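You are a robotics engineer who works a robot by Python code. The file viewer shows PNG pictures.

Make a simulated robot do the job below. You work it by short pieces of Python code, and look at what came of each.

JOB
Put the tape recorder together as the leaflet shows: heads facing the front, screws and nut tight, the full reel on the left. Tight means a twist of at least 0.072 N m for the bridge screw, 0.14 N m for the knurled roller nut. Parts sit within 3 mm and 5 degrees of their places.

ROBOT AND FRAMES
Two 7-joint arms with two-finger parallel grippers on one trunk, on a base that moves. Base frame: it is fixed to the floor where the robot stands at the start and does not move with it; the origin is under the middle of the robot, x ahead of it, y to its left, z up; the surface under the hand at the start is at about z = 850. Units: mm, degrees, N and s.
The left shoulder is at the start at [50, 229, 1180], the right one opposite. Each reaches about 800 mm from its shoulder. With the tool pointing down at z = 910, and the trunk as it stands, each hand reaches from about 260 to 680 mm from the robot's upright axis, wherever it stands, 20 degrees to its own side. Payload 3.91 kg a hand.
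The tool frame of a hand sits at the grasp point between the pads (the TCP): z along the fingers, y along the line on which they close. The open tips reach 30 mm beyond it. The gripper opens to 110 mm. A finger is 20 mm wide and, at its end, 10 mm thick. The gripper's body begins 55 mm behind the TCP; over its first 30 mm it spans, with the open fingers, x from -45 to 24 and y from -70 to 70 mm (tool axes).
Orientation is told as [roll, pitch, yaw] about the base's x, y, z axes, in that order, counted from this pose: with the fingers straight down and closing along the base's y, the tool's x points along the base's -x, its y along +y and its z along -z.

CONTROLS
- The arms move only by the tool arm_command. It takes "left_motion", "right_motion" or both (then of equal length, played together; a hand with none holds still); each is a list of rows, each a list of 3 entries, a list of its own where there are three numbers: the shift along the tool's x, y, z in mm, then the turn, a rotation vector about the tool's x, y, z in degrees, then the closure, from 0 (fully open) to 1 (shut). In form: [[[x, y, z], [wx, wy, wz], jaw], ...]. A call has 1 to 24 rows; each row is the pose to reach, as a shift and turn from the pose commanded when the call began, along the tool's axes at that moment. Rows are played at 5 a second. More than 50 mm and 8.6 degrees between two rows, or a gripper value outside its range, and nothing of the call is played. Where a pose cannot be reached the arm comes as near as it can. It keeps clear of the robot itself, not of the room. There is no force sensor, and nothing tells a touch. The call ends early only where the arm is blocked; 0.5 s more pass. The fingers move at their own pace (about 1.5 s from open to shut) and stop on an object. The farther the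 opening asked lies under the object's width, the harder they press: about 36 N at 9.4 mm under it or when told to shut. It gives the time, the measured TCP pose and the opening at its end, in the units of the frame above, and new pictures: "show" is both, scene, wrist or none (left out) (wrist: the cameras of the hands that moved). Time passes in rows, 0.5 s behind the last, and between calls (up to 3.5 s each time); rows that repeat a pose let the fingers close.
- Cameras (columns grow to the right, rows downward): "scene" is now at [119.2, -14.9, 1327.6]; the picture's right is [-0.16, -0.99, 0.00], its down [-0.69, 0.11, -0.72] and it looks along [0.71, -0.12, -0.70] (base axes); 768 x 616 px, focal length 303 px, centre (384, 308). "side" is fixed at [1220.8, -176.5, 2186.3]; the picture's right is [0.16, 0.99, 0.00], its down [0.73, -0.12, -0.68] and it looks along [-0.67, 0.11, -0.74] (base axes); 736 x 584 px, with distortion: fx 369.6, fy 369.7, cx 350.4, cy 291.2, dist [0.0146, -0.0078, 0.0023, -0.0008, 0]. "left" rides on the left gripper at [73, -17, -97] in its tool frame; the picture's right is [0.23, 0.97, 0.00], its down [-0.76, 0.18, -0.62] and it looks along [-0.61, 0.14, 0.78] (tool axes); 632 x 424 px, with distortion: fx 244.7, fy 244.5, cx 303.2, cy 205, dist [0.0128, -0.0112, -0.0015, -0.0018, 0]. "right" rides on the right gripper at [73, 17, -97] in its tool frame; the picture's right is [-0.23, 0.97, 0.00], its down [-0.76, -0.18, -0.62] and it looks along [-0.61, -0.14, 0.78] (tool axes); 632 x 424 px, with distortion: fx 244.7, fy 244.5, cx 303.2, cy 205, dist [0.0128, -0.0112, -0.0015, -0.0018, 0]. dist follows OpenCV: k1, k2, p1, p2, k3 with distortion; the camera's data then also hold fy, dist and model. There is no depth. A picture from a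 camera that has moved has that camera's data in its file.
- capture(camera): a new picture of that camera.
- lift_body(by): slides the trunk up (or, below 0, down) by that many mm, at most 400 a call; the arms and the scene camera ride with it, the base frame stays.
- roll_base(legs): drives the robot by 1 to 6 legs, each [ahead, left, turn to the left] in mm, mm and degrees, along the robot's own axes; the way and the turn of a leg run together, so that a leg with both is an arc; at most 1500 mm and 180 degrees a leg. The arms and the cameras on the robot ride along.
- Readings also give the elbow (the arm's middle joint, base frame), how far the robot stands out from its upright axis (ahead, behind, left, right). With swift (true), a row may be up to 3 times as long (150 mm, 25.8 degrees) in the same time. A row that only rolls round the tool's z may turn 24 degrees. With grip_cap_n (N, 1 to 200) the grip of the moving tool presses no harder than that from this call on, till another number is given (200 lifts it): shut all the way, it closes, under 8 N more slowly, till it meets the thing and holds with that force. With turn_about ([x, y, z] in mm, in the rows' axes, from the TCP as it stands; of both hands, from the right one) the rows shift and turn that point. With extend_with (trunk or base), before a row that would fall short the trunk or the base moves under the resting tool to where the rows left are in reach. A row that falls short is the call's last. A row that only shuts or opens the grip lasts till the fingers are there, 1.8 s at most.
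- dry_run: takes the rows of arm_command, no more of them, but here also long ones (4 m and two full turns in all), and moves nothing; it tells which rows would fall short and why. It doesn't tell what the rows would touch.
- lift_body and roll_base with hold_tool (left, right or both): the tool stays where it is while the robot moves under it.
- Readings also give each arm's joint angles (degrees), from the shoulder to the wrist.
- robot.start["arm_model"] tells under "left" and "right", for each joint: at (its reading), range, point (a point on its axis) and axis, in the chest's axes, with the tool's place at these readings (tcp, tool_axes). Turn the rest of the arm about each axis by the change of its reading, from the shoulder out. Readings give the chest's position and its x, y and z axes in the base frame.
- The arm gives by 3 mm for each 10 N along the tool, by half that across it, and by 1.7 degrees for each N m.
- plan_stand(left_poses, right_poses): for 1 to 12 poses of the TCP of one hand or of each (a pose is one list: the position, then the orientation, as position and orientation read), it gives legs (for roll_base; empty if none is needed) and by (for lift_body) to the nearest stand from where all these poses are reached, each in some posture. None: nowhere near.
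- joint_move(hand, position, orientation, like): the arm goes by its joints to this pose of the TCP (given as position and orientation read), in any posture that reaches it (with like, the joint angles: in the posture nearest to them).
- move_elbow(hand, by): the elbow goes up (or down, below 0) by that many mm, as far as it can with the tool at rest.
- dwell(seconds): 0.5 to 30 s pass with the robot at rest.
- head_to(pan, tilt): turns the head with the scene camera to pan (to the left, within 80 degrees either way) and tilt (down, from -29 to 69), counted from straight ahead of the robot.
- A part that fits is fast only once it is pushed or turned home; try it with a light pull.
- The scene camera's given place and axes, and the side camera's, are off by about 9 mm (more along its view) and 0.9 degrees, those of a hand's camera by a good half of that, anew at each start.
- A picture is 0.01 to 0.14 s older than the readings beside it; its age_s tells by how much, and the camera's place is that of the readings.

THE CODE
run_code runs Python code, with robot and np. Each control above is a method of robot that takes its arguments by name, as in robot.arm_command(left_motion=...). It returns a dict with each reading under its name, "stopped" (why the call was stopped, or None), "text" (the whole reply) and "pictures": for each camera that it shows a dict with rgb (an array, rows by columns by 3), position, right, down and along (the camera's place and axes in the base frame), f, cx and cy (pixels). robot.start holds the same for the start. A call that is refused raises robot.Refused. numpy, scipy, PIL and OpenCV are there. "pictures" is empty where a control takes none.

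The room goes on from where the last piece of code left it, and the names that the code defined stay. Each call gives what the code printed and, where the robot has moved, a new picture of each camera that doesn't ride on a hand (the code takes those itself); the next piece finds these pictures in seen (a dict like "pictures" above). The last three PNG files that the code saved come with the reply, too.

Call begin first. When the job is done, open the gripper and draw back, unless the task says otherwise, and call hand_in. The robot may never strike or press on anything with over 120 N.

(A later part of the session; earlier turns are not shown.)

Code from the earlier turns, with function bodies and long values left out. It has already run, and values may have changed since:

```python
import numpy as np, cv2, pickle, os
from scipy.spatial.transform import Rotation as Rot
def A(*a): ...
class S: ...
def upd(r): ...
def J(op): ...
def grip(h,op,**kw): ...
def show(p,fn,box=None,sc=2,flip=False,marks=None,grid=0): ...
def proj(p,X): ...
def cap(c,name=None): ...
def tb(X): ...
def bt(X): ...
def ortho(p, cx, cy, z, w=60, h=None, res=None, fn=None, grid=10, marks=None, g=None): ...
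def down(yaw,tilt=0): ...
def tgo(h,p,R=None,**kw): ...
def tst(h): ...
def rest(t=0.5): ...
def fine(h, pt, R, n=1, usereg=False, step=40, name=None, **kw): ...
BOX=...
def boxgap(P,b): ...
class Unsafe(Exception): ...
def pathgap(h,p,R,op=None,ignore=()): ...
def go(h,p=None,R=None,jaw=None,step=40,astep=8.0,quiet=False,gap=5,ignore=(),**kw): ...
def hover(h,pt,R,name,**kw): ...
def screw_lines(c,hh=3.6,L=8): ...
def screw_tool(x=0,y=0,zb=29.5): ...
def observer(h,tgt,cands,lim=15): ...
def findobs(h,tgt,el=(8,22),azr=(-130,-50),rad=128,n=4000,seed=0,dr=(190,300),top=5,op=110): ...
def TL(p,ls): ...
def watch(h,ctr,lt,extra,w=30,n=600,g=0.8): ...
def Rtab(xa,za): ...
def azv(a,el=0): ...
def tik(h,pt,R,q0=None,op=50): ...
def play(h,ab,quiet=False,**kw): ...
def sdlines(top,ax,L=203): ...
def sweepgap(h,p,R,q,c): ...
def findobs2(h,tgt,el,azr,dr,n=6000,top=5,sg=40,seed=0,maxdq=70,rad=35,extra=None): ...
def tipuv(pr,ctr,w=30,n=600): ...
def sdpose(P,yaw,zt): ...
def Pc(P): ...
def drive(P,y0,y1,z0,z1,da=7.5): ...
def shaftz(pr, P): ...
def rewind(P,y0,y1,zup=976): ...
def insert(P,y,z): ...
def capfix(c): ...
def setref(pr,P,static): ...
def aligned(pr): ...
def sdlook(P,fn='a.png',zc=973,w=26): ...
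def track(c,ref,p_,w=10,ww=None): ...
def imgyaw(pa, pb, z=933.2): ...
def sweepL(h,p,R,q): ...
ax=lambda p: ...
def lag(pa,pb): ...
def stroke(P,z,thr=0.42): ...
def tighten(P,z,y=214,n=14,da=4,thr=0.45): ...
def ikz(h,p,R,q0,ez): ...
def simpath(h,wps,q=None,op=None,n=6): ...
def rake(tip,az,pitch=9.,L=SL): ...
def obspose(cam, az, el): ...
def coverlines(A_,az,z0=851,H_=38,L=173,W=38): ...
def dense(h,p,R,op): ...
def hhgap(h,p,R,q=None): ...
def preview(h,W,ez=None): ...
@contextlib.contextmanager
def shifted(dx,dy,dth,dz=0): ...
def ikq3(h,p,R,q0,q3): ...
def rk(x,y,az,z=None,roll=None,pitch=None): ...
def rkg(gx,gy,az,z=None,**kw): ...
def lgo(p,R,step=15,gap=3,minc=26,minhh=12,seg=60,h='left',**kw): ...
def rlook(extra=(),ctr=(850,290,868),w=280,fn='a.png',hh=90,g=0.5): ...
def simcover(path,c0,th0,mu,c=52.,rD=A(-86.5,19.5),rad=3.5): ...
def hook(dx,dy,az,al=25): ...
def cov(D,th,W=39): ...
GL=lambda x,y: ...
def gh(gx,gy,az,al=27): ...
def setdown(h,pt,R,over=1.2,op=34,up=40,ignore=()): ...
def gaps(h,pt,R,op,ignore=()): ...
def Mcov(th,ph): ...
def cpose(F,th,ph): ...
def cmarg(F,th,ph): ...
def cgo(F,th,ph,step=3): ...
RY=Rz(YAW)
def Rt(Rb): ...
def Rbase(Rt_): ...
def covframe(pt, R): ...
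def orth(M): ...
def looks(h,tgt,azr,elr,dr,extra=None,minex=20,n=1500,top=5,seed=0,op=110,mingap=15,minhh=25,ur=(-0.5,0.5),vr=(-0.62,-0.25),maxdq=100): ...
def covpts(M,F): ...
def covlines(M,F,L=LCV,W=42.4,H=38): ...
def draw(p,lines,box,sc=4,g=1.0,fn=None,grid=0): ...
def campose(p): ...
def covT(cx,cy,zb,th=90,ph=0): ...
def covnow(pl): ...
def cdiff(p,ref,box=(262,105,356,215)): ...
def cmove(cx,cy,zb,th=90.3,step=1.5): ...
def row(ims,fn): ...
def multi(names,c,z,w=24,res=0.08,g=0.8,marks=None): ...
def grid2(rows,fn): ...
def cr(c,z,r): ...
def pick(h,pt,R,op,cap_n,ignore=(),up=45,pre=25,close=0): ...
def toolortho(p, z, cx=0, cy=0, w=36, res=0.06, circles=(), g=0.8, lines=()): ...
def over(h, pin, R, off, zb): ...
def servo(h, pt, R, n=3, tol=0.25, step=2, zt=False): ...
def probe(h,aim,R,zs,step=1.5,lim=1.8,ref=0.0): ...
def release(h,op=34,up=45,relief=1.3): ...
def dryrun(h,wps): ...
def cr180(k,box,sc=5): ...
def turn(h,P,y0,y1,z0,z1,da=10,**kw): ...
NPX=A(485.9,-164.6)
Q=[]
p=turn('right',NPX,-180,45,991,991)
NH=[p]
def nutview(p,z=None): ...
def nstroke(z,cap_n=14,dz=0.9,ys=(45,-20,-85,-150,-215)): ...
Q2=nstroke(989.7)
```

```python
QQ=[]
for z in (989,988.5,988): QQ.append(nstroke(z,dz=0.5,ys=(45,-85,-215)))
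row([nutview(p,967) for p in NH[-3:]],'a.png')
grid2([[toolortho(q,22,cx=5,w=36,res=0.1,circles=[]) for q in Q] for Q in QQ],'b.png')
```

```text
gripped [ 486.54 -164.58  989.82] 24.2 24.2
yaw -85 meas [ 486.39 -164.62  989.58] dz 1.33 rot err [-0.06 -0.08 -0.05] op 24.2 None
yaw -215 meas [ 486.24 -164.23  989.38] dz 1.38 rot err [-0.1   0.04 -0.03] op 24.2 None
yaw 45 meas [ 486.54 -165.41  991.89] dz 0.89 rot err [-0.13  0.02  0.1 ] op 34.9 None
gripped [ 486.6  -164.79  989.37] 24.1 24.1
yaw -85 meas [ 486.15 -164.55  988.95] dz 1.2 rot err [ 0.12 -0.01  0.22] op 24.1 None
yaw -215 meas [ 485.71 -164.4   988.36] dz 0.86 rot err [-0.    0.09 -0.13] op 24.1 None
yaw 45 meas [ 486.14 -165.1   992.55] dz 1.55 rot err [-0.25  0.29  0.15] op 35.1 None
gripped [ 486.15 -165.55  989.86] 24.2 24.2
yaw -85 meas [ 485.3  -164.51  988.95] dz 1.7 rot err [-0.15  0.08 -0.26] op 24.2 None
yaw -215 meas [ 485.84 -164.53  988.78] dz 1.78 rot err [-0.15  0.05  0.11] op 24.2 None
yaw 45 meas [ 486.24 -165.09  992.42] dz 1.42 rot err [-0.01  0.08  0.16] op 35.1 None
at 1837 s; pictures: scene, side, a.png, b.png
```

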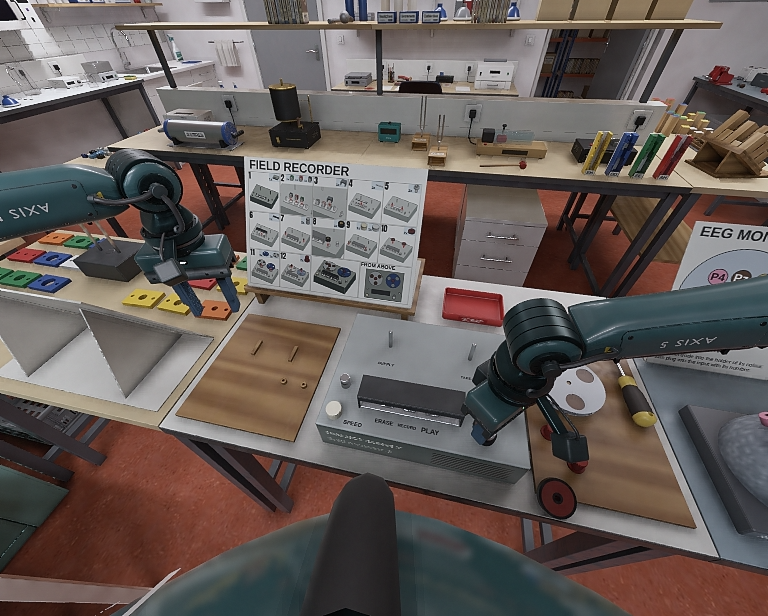

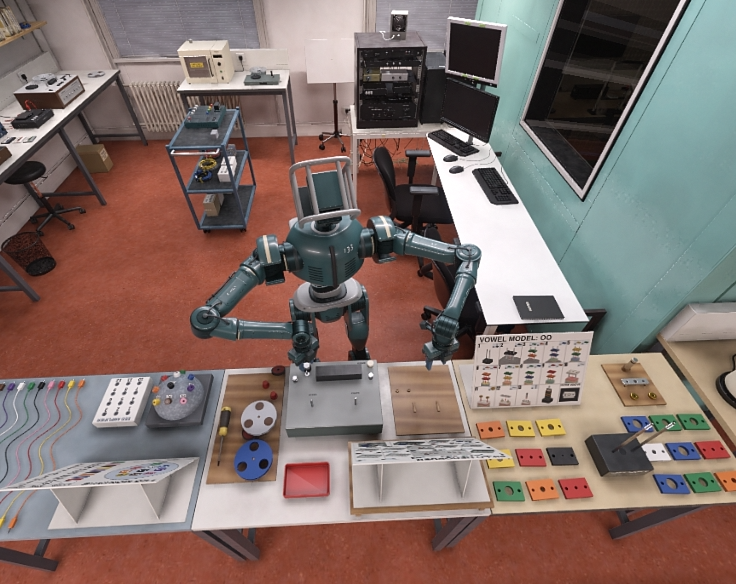

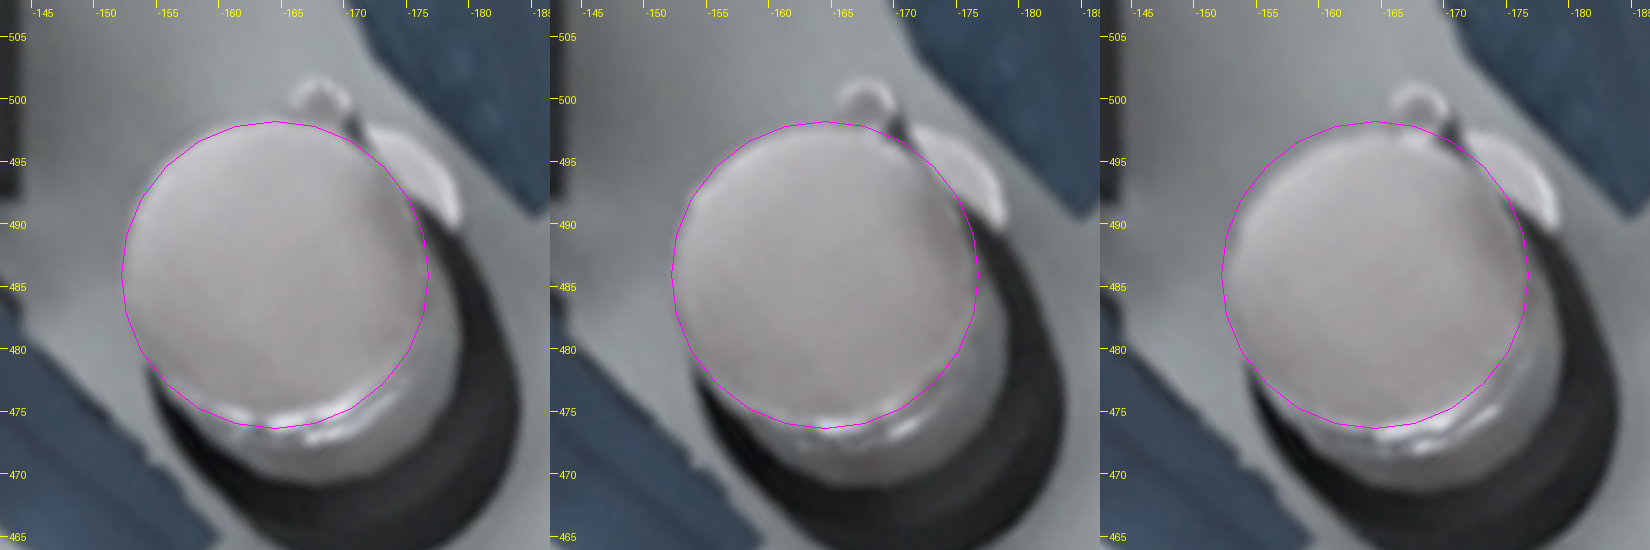

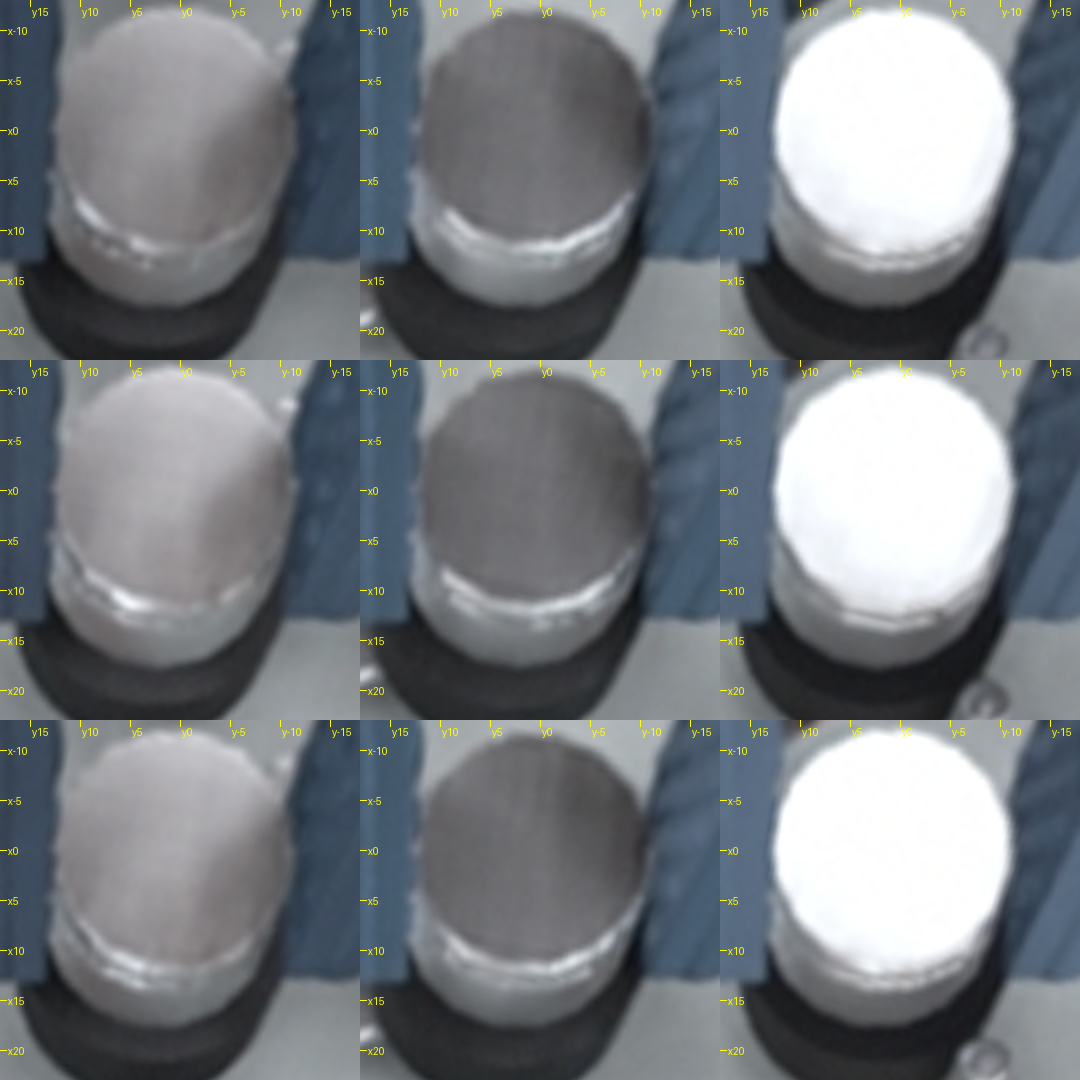

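```python
import cv2
from scipy.ndimage import map_coordinates,gaussian_filter1d
def nutgap(p):
    cam=tb(campose(p)[0]);c=A(485.9,-164.5);a0=np.arctan2(cam[1]-c[1],cam[0]-c[0]);g=p['rgb'].astype(float).mean(2)
    rs=np.arange(4,28,0.05);out=[]
    def edge(z,r0,sign):
        pr=0
        for a in a0+np.radians(np.arange(-25,26,2.5)):
            X=np.array([bt(A(c[0]+r*np.cos(a),c[1]+r*np.sin(a),z)) for r in rs]);uv=np.array(proj(p,X));pr=pr+map_coordinates(g,[uv[:,1],uv[:,0]],order=3)
        d=np.gradient(gaussian_filter1d(pr,4))*sign;m=np.abs(rs-r0)<2.5;return rs[m][np.argmax(d[m])]
    rn=edge(954.5,12.2,-1);rr=edge(939.6,15.5,1);D=np.hypot(*(cam[:2]-c));k=(cam[2]-954.5)/(D-12.2)
    return round(rn,2),round(rr,2),round(954.5-((rn-12.2)-(rr-15.5))*k,2)
for p in NH: print(nutgap(p))
Q=nstroke(988,dz=0.4,ys=(45,-20,-85,-150,-215));print(nutgap(NH[-1]))
grid2([[toolortho(q,22,cx=5,w=36,res=0.1,circles=[]) for q in Q]],'b.png')
```

```text
(np.float64(11.2), np.float64(15.5), np.float64(956.81))
(np.float64(11.65), np.float64(15.55), np.float64(955.87))
(np.float64(11.65), np.float64(15.35), np.float64(955.43))
(np.float64(12.05), np.float64(15.4), np.float64(954.61))
(np.float64(12.25), np.float64(15.3), np.float64(953.92))
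(np.float64(9.75), np.float64(15.6), np.float64(960.36))
gripped [ 486.06 -164.95  989.16] 24.2 24.2
yaw -20 meas [ 486.12 -164.51  988.9 ] dz 1.5 rot err [-0.08  0.25  0.27] op 24.0 None
yaw -85 meas [ 486.14 -164.46  989.06] dz 1.76 rot err [-0.15  0.24  0.24] op 23.9 None
yaw -150 meas [ 485.97 -164.72  988.65] dz 1.45 rot err [-0.08  0.16  0.17] op 24.1 None
yaw -215 meas [ 486.03 -164.62  988.82] dz 1.72 rot err [-0.05  0.2   0.08] op 24.2 None
yaw 45 meas [ 486.68 -165.33  992.42] dz 1.42 rot err [-0.14  0.19  0.12] op 35.1 None
(np.float64(12.25), np.float64(15.05), np.float64(953.34))
at 1859 s; pictures: scene, side, b.png
```

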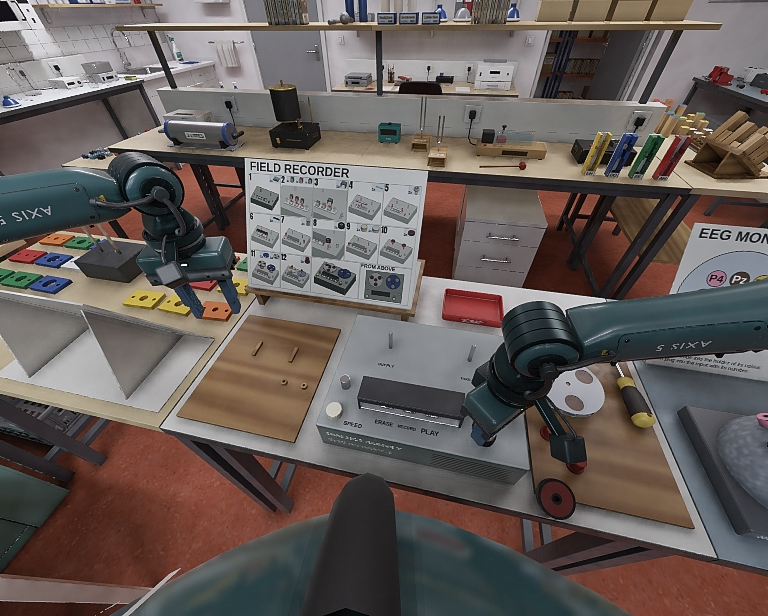

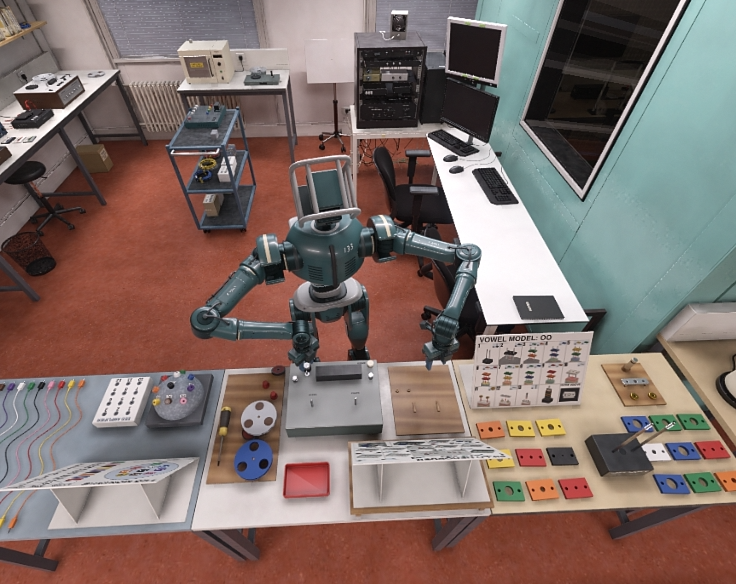

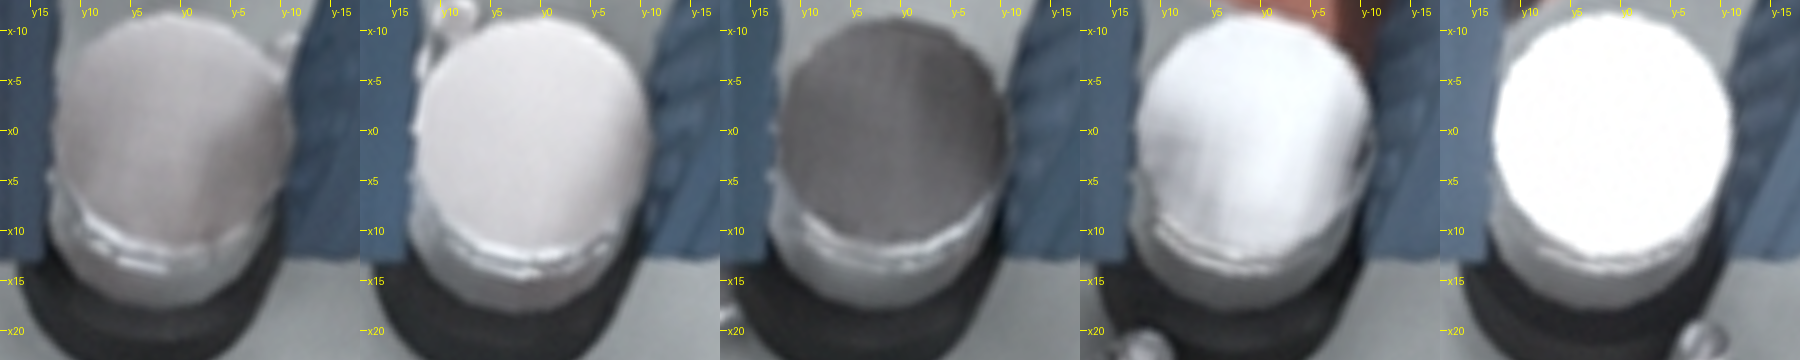

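```python
def twist(y0,y1,cap_n,z=988):
    tgo('right',A(NPX[0],NPX[1],z),down(y0),step=2,quiet=True,gap=None);rest();p0=cap('right')
    grip('right',0,grip_cap_n=cap_n,quiet=True);rest();p1=cap('right')
    tgo('right',A(NPX[0],NPX[1],z-0.4),down(y1),astep=2,step=2,quiet=True,gap=None);rest();p2=cap('right')
    grip('right',35,quiet=True);rest();p3=cap('right')
    tgo('right',A(NPX[0],NPX[1],z),down(y0),astep=5,step=2,quiet=True,gap=None);rest();p4=cap('right')
    for p,y in((p0,y0),(p1,y0),(p2,y1),(p3,y1),(p4,y0)):
        print(p['op'],np.round(Rot.from_matrix(Rt(p['tR'])@Rt(down(y)).T).as_rotvec(degrees=True),2),np.round(p['q'][6],1))
    return p0,p1,p2,p3,p4
turn('right',NPX,45,-30,989,989)
T1=twist(-30,-61,14)
try: print('lag',lag(T1[2],T1[3]))
except Exception as e: print(e)
row([draw(p,[],(260,110,350,200),sc=6,g=1.0) for p in (T1[0],T1[4])],'a.png');show(T1[2],'b.png',sc=2)
```

```text
yaw -30 meas [ 486.53 -165.01  991.14] dz 2.14 rot err [0.08 0.29 0.05] op 35.1 None
35.1 [0.09 0.28 0.16] -54.5
23.7 [-0.21  0.23  0.15] -54.3
24.0 [-0.19  0.1   0.36] -24.0
35.0 [-0.11  0.13 -0.12] -23.5
35.0 [-0.18 -0.02  0.03] -53.9
lag (-0.439, 0.9, 95769)
at 1872 s; pictures: scene, side, a.png, b.png
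```

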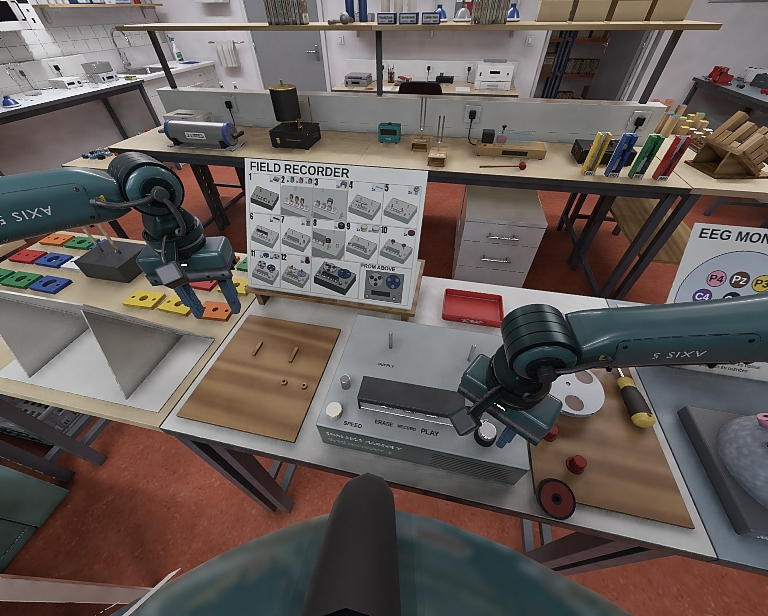

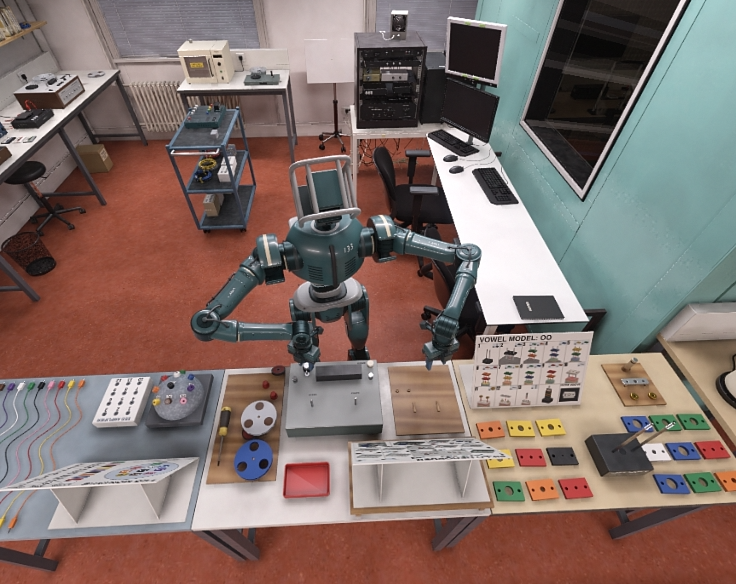

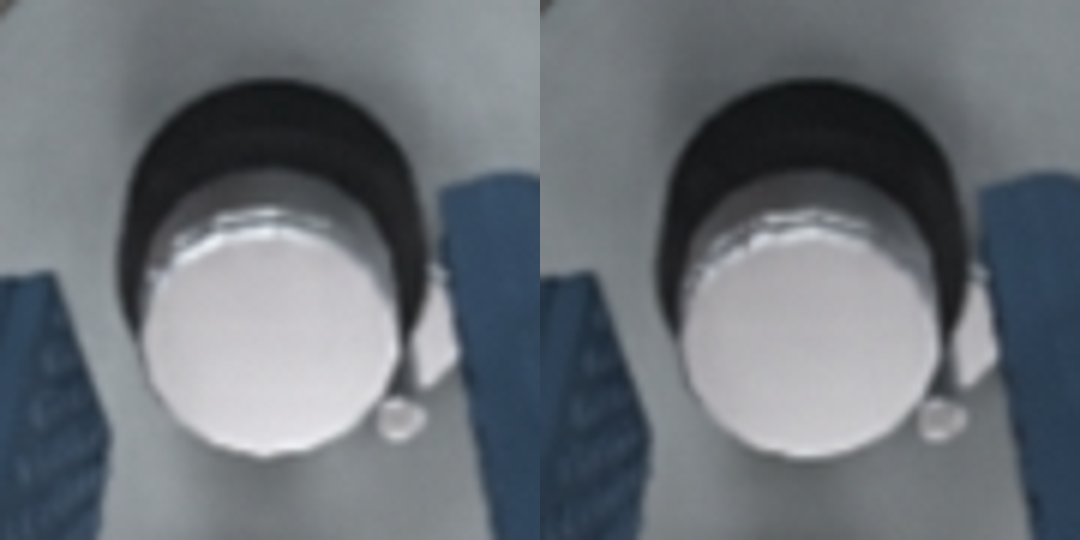

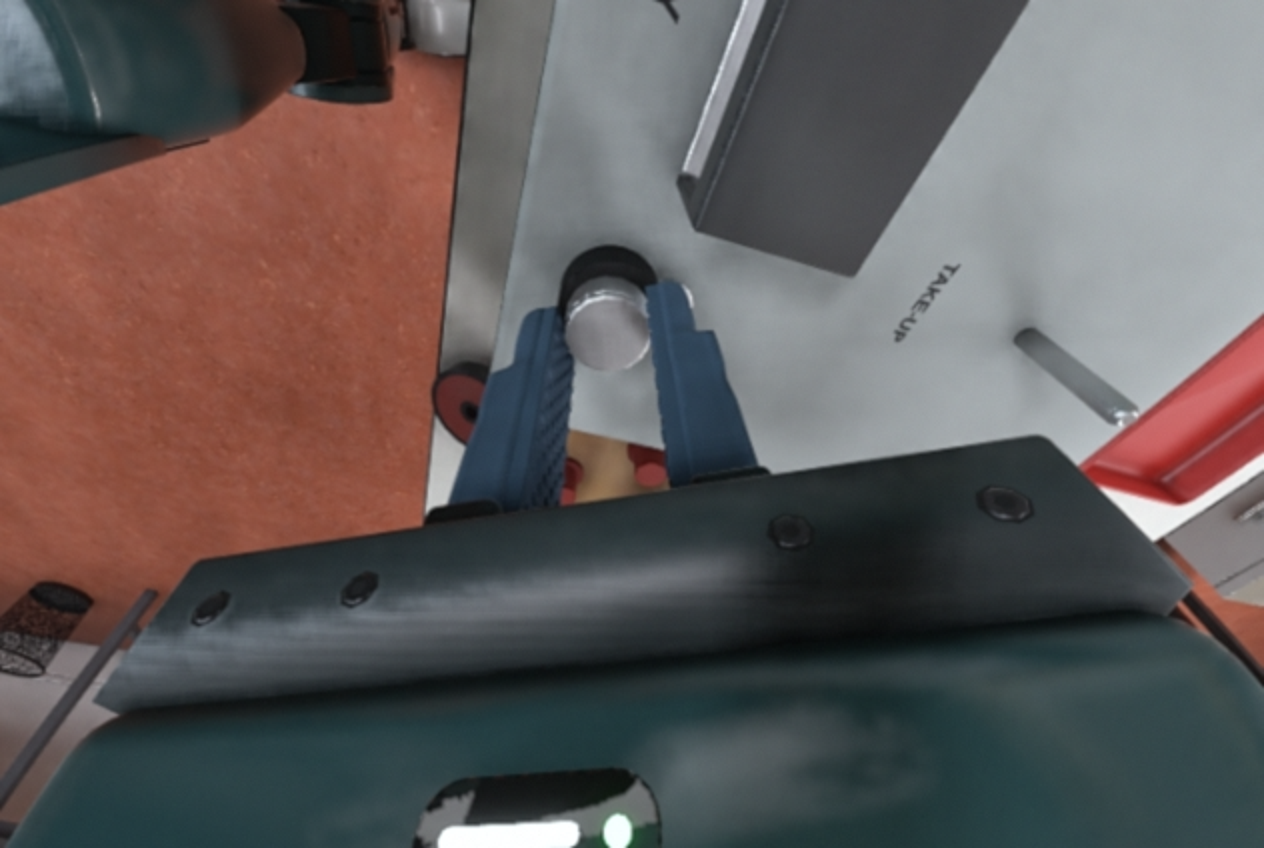

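```python
BOX['roller']=(470,502,-180.5,-148.5,966.5);del BOX['rpin']
tgo('right',A(NPX[0],NPX[1],1035),down(-30),step=8,quiet=True,gap=None)
lgo(bt(A(510,-260,1030)),down(-90),step=25,h='right',jaw=J(90))
print(tik('right',A(450,-320,970),down(-90))[:2],tik('right',A(435,-290,885),down(-90))[:2],tik('right',A(435,-290,885),down(-180))[:2])
lgo(bt(A(480,-350,1000)),down(-90),step=20,h='right');rest();tst('right');p=cap('right','pt0');show(p,'a.png',sc=2)
```

```text
(array([  76.,   85., -108.,  140., -117.,   71.,  -18.]), np.float64(0.0)) (array([  63.,   71., -113.,  131., -133.,   63.,   -4.]), np.float64(0.01)) (array([  54.,   72., -103.,  131., -133.,   65.,   83.]), np.float64(0.02))
right table p [ 479.66 -351.33 1003.  ] aim [ 480. -350. 1000.] yaw -89.9 rp [-0.1 -0.2] op 90.1 q [  80   90 -102  136 -106   75  -30] elb [ 321. -590. 1280.]
at 1879 s; pictures: scene, side, a.png
```

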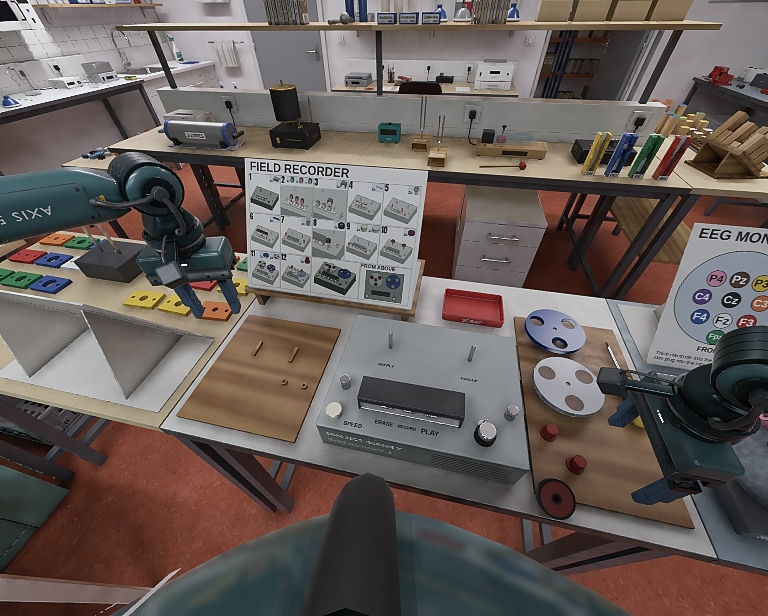

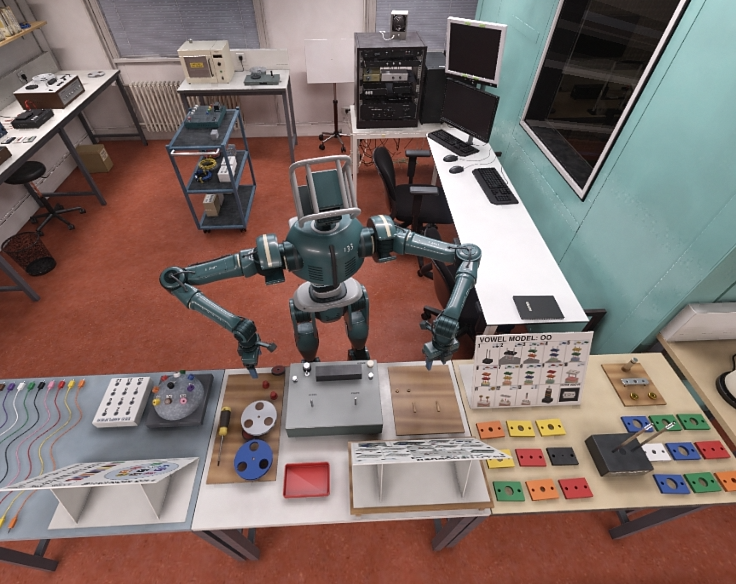

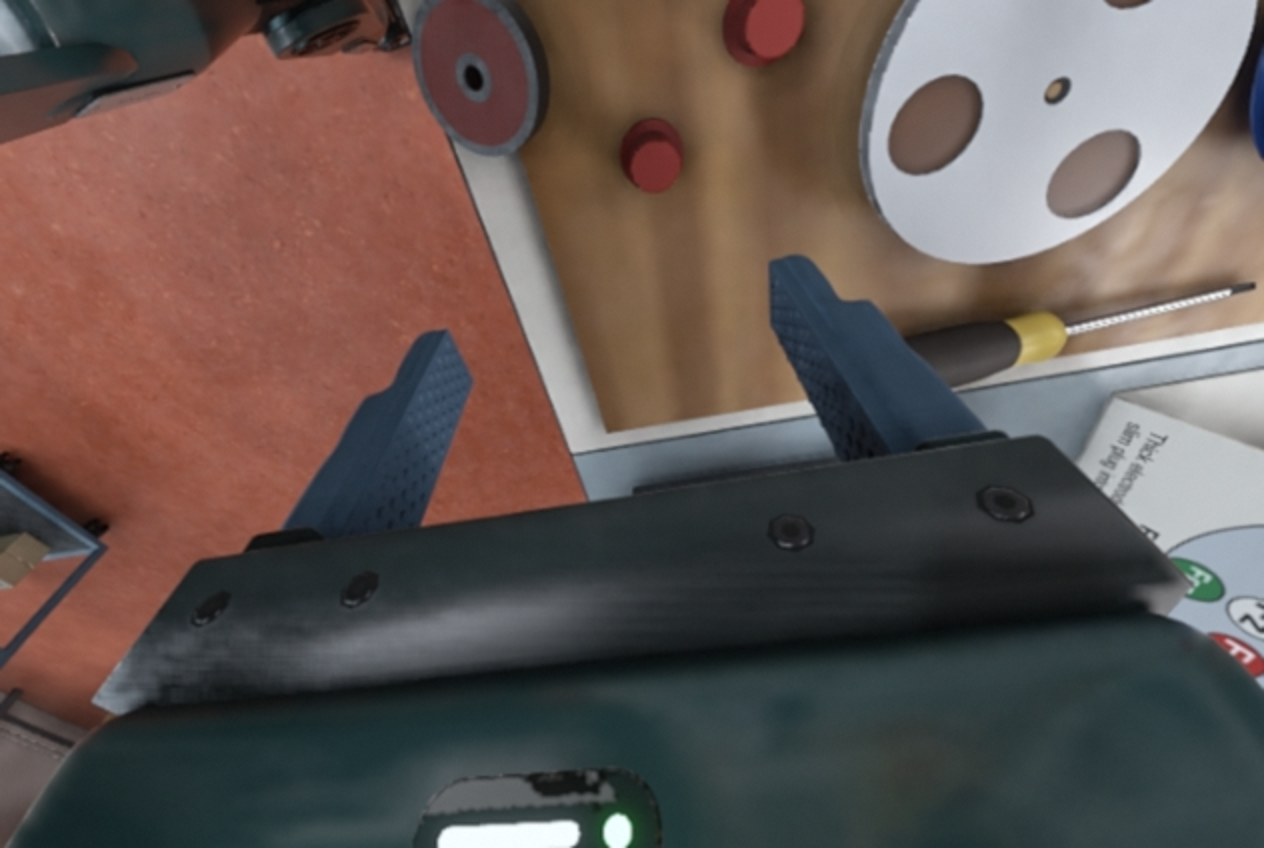

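```python
BOX['plat1']=(412,468,-320,-260,875)
lgo(bt(A(450,-310,960)),down(-90),step=15,h='right');rest();cap('right','pt1')
lgo(bt(A(445,-300,960)),down(-170),step=15,h='right');rest();cap('right','pt2')
lgo(bt(A(450,-305,960)),down(-80),step=15,h='right')
lgo(bt(A(450,-300,950)),down(-10),step=15,h='right');rest();cap('right','pt3');tst('right')
row([draw(S.pics[k],[],(200,40,420,240),sc=2.7,g=0.7,grid=20) for k in('pt1','pt2','pt3')],'a.png')
```

```text
right table p [ 451.37 -299.35  952.3 ] aim [ 450. -300.  950.] yaw -10.0 rp [-0.1 -0.1] op 90.1 q [  81   79 -117  138 -119   69  -92] elb [ 377. -569. 1259.]
at 1897 s; pictures: scene, side, a.png
```

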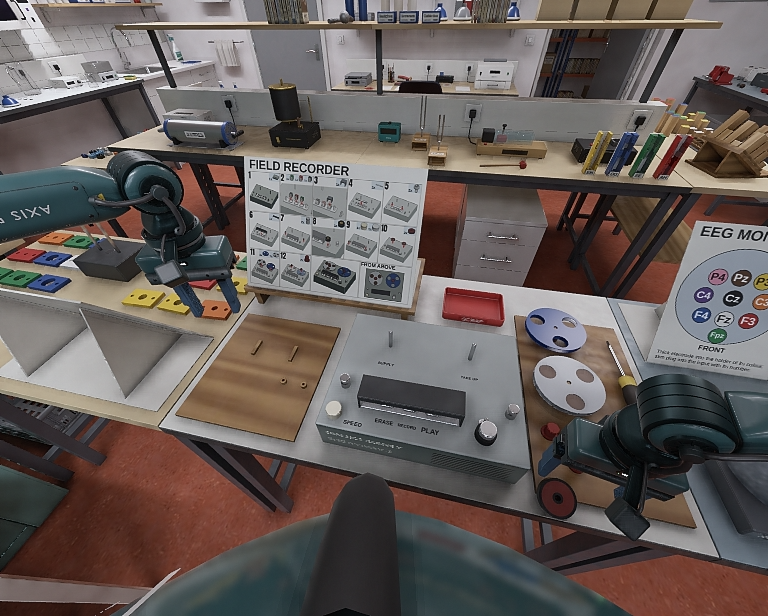

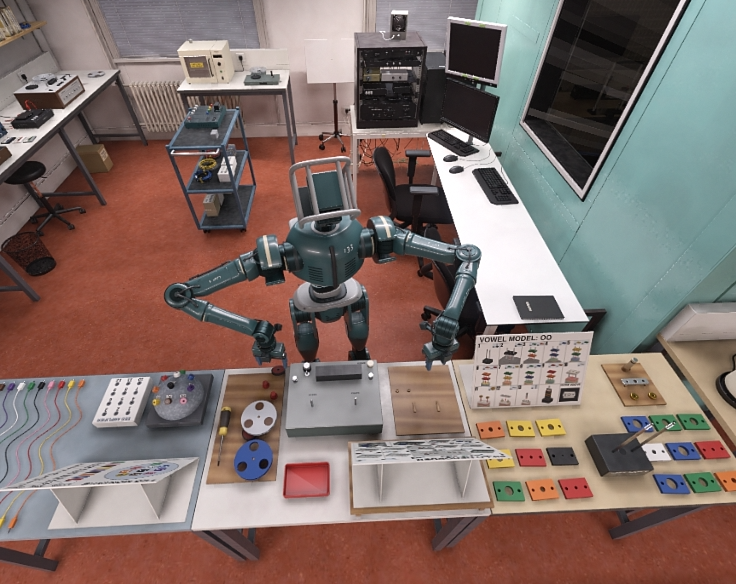

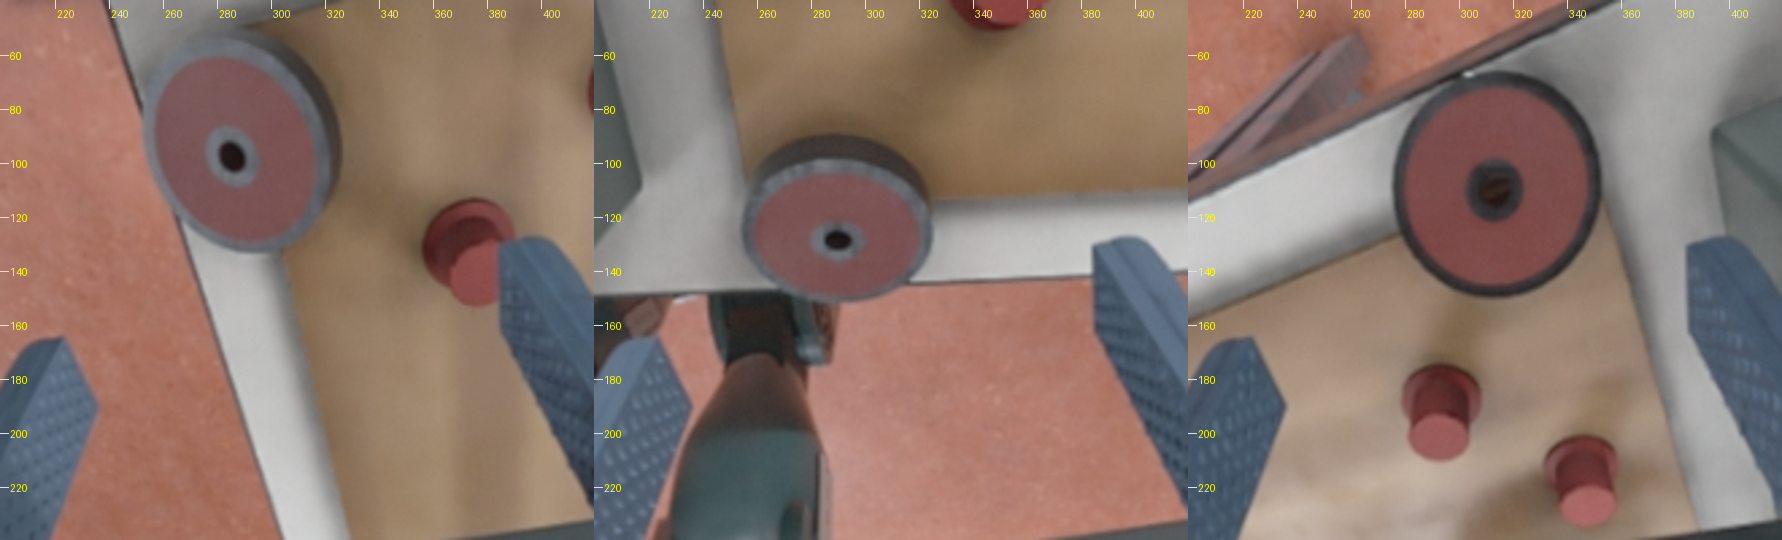

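```python
from scipy.optimize import least_squares
def ring3(c,nv,r,n=48):
    nv=nv/np.linalg.norm(nv);e1=np.cross(A(0,1,0),nv);e1/=np.linalg.norm(e1);e2=np.cross(nv,e1);a=np.linspace(0,2*np.pi,n+1)
    return c+r*(np.outer(np.cos(a),e1)+np.outer(np.sin(a),e2))
def btn(X): return np.array([bt(x) for x in X])
def edgepts(p,c,nv,r,feat,sign,win=3,n=48):
    g=feat(p['rgb'].astype(float));rs=np.arange(r-win,r+win,0.1);U=np.array([proj(p,btn(ring3(c,nv,rr,n)[:-1])) for rr in rs])
    pr=map_coordinates(g,[U[...,1],U[...,0]],order=1);d=sign*np.gradient(gaussian_filter1d(pr,4,axis=0),axis=0);i=d.argmax(0)
    ok_=(i>1)&(i<len(rs)-2)&(d.max(0)>0.4*np.median(d.max(0)))
    return U[i,np.arange(n)][ok_]
def rayT(p,uv):
    C,Rc=campose(p);K=np.array([[p['f'],0,p['cx']],[0,p.get('fy',p['f']),p['cy']],[0,0,1]])
    xy=cv2.undistortPoints(np.array(uv,float).reshape(-1,1,2),K,np.array(p.get('dist',[0]*5),float)).reshape(-1,2)
    return tb(C),(np.c_[xy,np.ones(len(xy))]@Rc.T)@RY
def fitring(pics,c,nv,r,feat,sign,win=3,it=3,fixn=False,fixz=False):
    x=np.r_[c,nv[0]/nv[2],nv[1]/nv[2],r]
    for k in range(it):
        E=[rayT(p,edgepts(p,x[:3],A(x[3],x[4],1),x[5],feat,sign,win if k==0 else 1.8)) for p in pics]
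        def f(x):
            n_=A(x[3],x[4],1);o=[]
            for C,D in E:
                t=((x[:3]-C)@n_)/(D@n_);o.append(np.linalg.norm(C+D*t[:,None]-x[:3],axis=1)-x[5])
            return np.r_[np.concatenate(o),(100 if fixn else 0)*(x[3:5]-nv[:2]/nv[2]),(100 if fixz else 0)*(x[2]-c[2])]
        s=least_squares(f,x,loss='soft_l1',f_scale=0.3);x=s.x
    n_=A(x[3],x[4],1);n_/=np.linalg.norm(n_);print('c',np.round(x[:3],2),'n',np.round(n_,3),'tilt',round(np.degrees(np.arccos(n_[2])),1),'r',round(x[5],2),'rms',round(np.sqrt(np.mean(s.fun**2)),2))
    return x[:3],n_,x[5]
red=lambda im:im[...,0]-(im[...,1]+im[...,2])/2
PP=[S.pics[k] for k in('pt1','pt2','pt3')]
# centre from the bore
obs=[(PP[0],(285.5,97.5)),(PP[1],(289.8,128.3)),(PP[2],(313.3,109.8))]
Mx=np.zeros((3,3));b=np.zeros(3)
for p,uv in obs:
    C,D=rayT(p,[uv]);d=D[0]/np.linalg.norm(D[0]);Pm=np.eye(3)-np.outer(d,d);Mx+=Pm;b+=Pm@C
c0=np.linalg.solve(Mx,b);print(c0)
c1,n1,r1=fitring(PP,c0,A(-0.3,0,1),27,red,-1,win=5)
row([draw(p,[ring3(c1,n1,r1),ring3(c1,n1,31),ring3(c1-n1*9,n1,31)],(230,30,370,170),sc=4,g=0.7) for p in PP],'a.png')
```

```text
[ 441.8  -289.33  870.75]
c [ 441.75 -289.43  871.4 ] n [-0.41 -0.    0.91] tilt 23.9 r 23.93 rms 0.32
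at 1897 s; pictures: a.png
```

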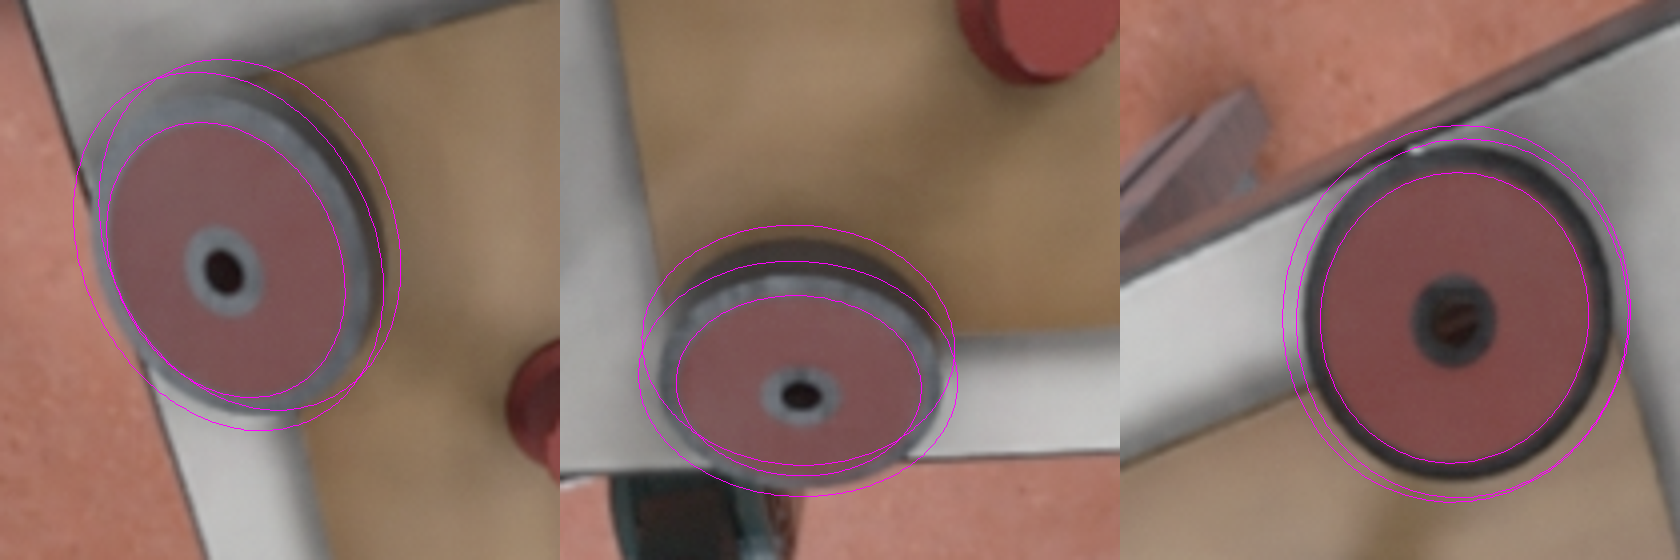

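```python
ortho(S.pics['pt1'],445,-295,858,w=100,res=0.125,fn='a.png',g=0.7)
BOX['plat1']=(412,474,-318,-261,884)
cands=looks('right',A(448,-290,862),(-110,-70),(6,16),(120,190),n=2500,ur=(-0.8,0.8),maxdq=120,mingap=12)
```

```text
[ 476. -361.  935.] [ 0.24  0.91 -0.34] [ 0.13 -0.37 -0.92] [  69.   92. -132.  101. -164.  -51. -169.] (-91, 12, 187, 120, 594)
at 1897 s; pictures: a.png
```

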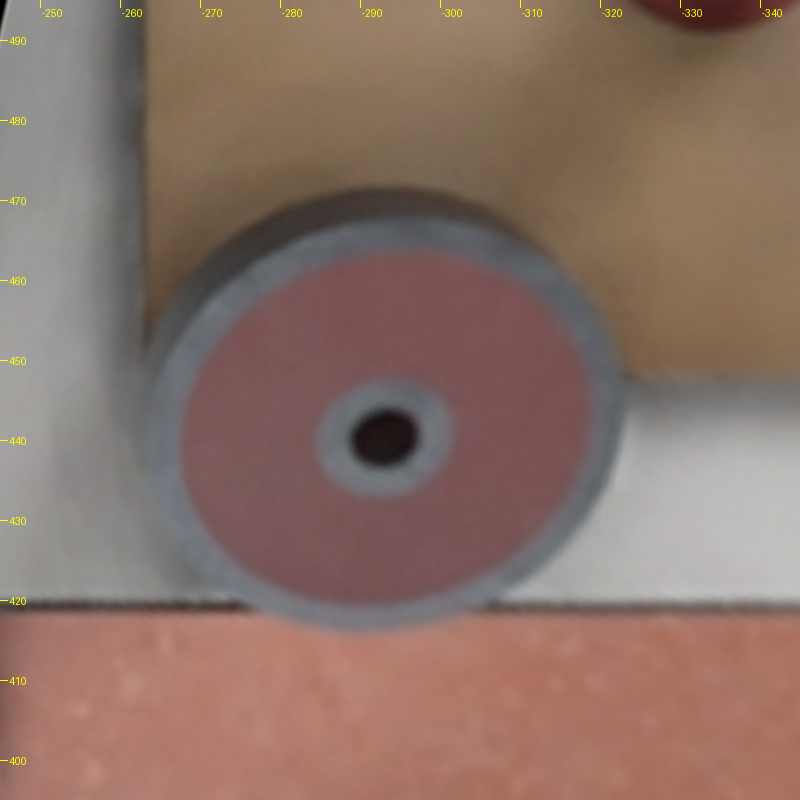

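```python
Rp=down(-180,-23.9);print(tb(Rp[:,2]))
TP=c1+n1*21.5;print(TP)
del BOX['plat1']
W_=[(A(460,-310,975),down(-100)),(A(450,-300,975),down(-170)),(TP+n1*60+A(15,0,10),Rp),(TP+n1*35,Rp),(TP,Rp)]
print(simpath('right',[(bt(p_),R_) for p_,R_ in W_]))
for p_,R_ in W_: print(gaps('right',p_,R_,76))
print(dryrun('right',W_))
```

```text
[ 0.41 -0.   -0.91]
[ 433.04 -289.49  891.05]
[ 460. -310.  975.] [  81.   82. -111.  139. -114.   72.   -7.] err 0.0 clr 999
[ 450. -300.  975.] [  78.   81. -109.  141. -115.   73.   67.] err 0.0 clr 999
[ 424. -290.  956.] [  64.   75. -118.  144. -164.   71.  102.] err 40.2 clr 999
[ 419. -290.  923.] [  30.   76.  -85.  144. -164.   74.   95.] err 36.7 clr 999
[ 433. -289.  891.] [  32.   74.  -87.  140. -164.   71.   95.] err 24.4 clr 999
[  31.94   73.93  -87.25  139.64 -164.     71.32   94.6 ]
{}
{'deck': 24.3}
{'deck': 15.4}
{'deck': 18.8}
{'table': 8.6, 'boardR': 4.3, 'deck': 9.9}
right hand would fall short: row 3, 4, 5 (row 3: joint 4 at its end (1 is at the shoulder); short by 28.0 mm and 27.0 degrees; another posture of the arm reaches the last pose; with extend_with the robot looks for a place from which the rows are in reach)
at 1897 s; pictures: scene, side
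```

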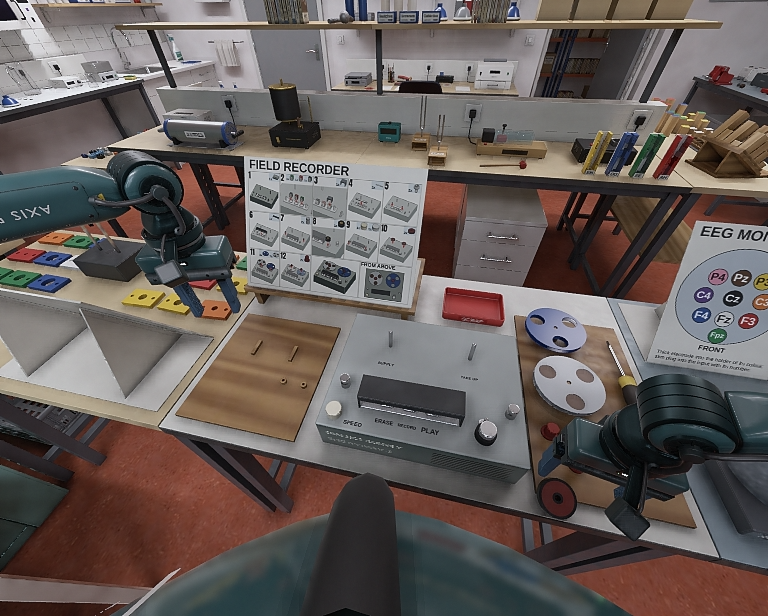

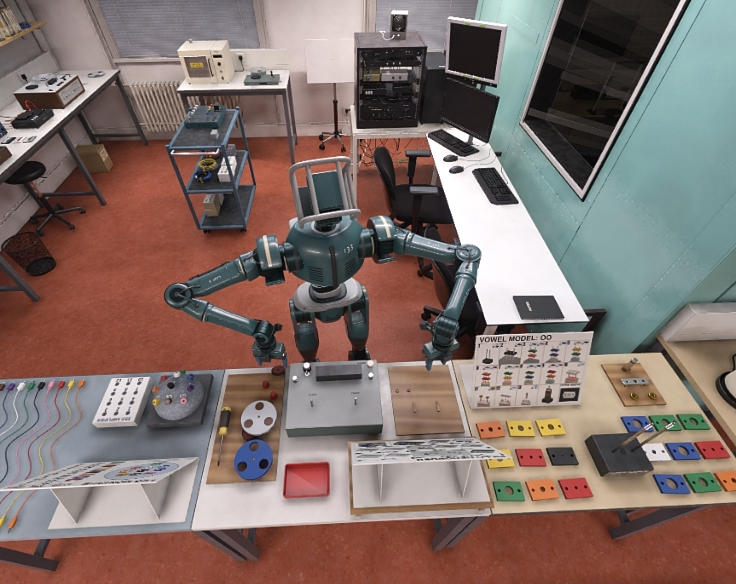

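```python
R=down(0);TP=A(443.6,-289.4,890.8)
print(gaps('right',TP,R,72),tik('right',TP,R)[:2])
lgo(bt(TP+A(0,0,50)),R,step=12,h='right',jaw=J(72),gap=1)
fine('right',TP+A(0,0,24),R,n=1,step=8,gap=None)
tgo('right',TP,R,step=3,quiet=True,gap=None);rest();p=cap('right','pt4');print(tb(p['tp']))
draw(p,[ring3(c1,n1,r1),ring3(c1,n1,27.7)],(200,70,420,240),sc=5,g=0.7,fn='a.png')
```

```text
{'table': 9.8, 'boardR': 2.8, 'deck': 5.6} (array([  73.,   70., -121.,  132., -129.,   61.,  -94.]), np.float64(0.0))
Traceback (most recent call last):
  File "code276", line 3, in <module>
    lgo(bt(TP+A(0,0,50)),R,step=12,h='right',jaw=J(72),gap=1)
    ~~~^^^^^^^^^^^^^^^^^^^^^^^^^^^^^^^^^^^^^^^^^^^^^^^^^^^^^^
  File "code166", line 12, in lgo
    go(h,pi,Ri,step=step,astep=5,gap=gap,quiet=True,**kw)
    ~~^^^^^^^^^^^^^^^^^^^^^^^^^^^^^^^^^^^^^^^^^^^^^^^^^^^
Unsafe: right to [ 443.6 -289.4  940.8]: {'deck': np.float64(0.5)}
at 1897 s; pictures: none, as the robot has not moved
```

```python
grip('right',68,quiet=True)
print(gaps('right',TP,R,68),gaps('right',TP+A(0,0,30),R,68))
tgo('right',TP+A(0,0,50),R,step=10,astep=5,quiet=True,gap=None)
fine('right',TP+A(0,0,24),R,n=1,step=6,gap=None)
p=cap('right');draw(p,[ring3(c1,n1,r1),ring3(c1,n1,27.7)],(200,70,420,240),sc=4,g=0.7,fn='b.png')
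tgo('right',TP,R,step=3,quiet=True,gap=None);rest();p=cap('right','pt4');print(tb(p['tp']))
draw(p,[ring3(c1,n1,r1),ring3(c1,n1,27.7)],(200,70,420,240),sc=5,g=0.7,fn='a.png')
```

```text
{'table': 9.8, 'boardR': 2.8, 'deck': 7.5} {'deck': 7.5}
 fine err [ 1.24 -0.91  1.79] [-0.18  0.22  0.12] 
 fine err [-0.35 -0.01  0.68] [-0.16  0.25  0.13] 
[ 443.36 -290.02  894.2 ]
at 1905 s; pictures: scene, side, b.png, a.png
```

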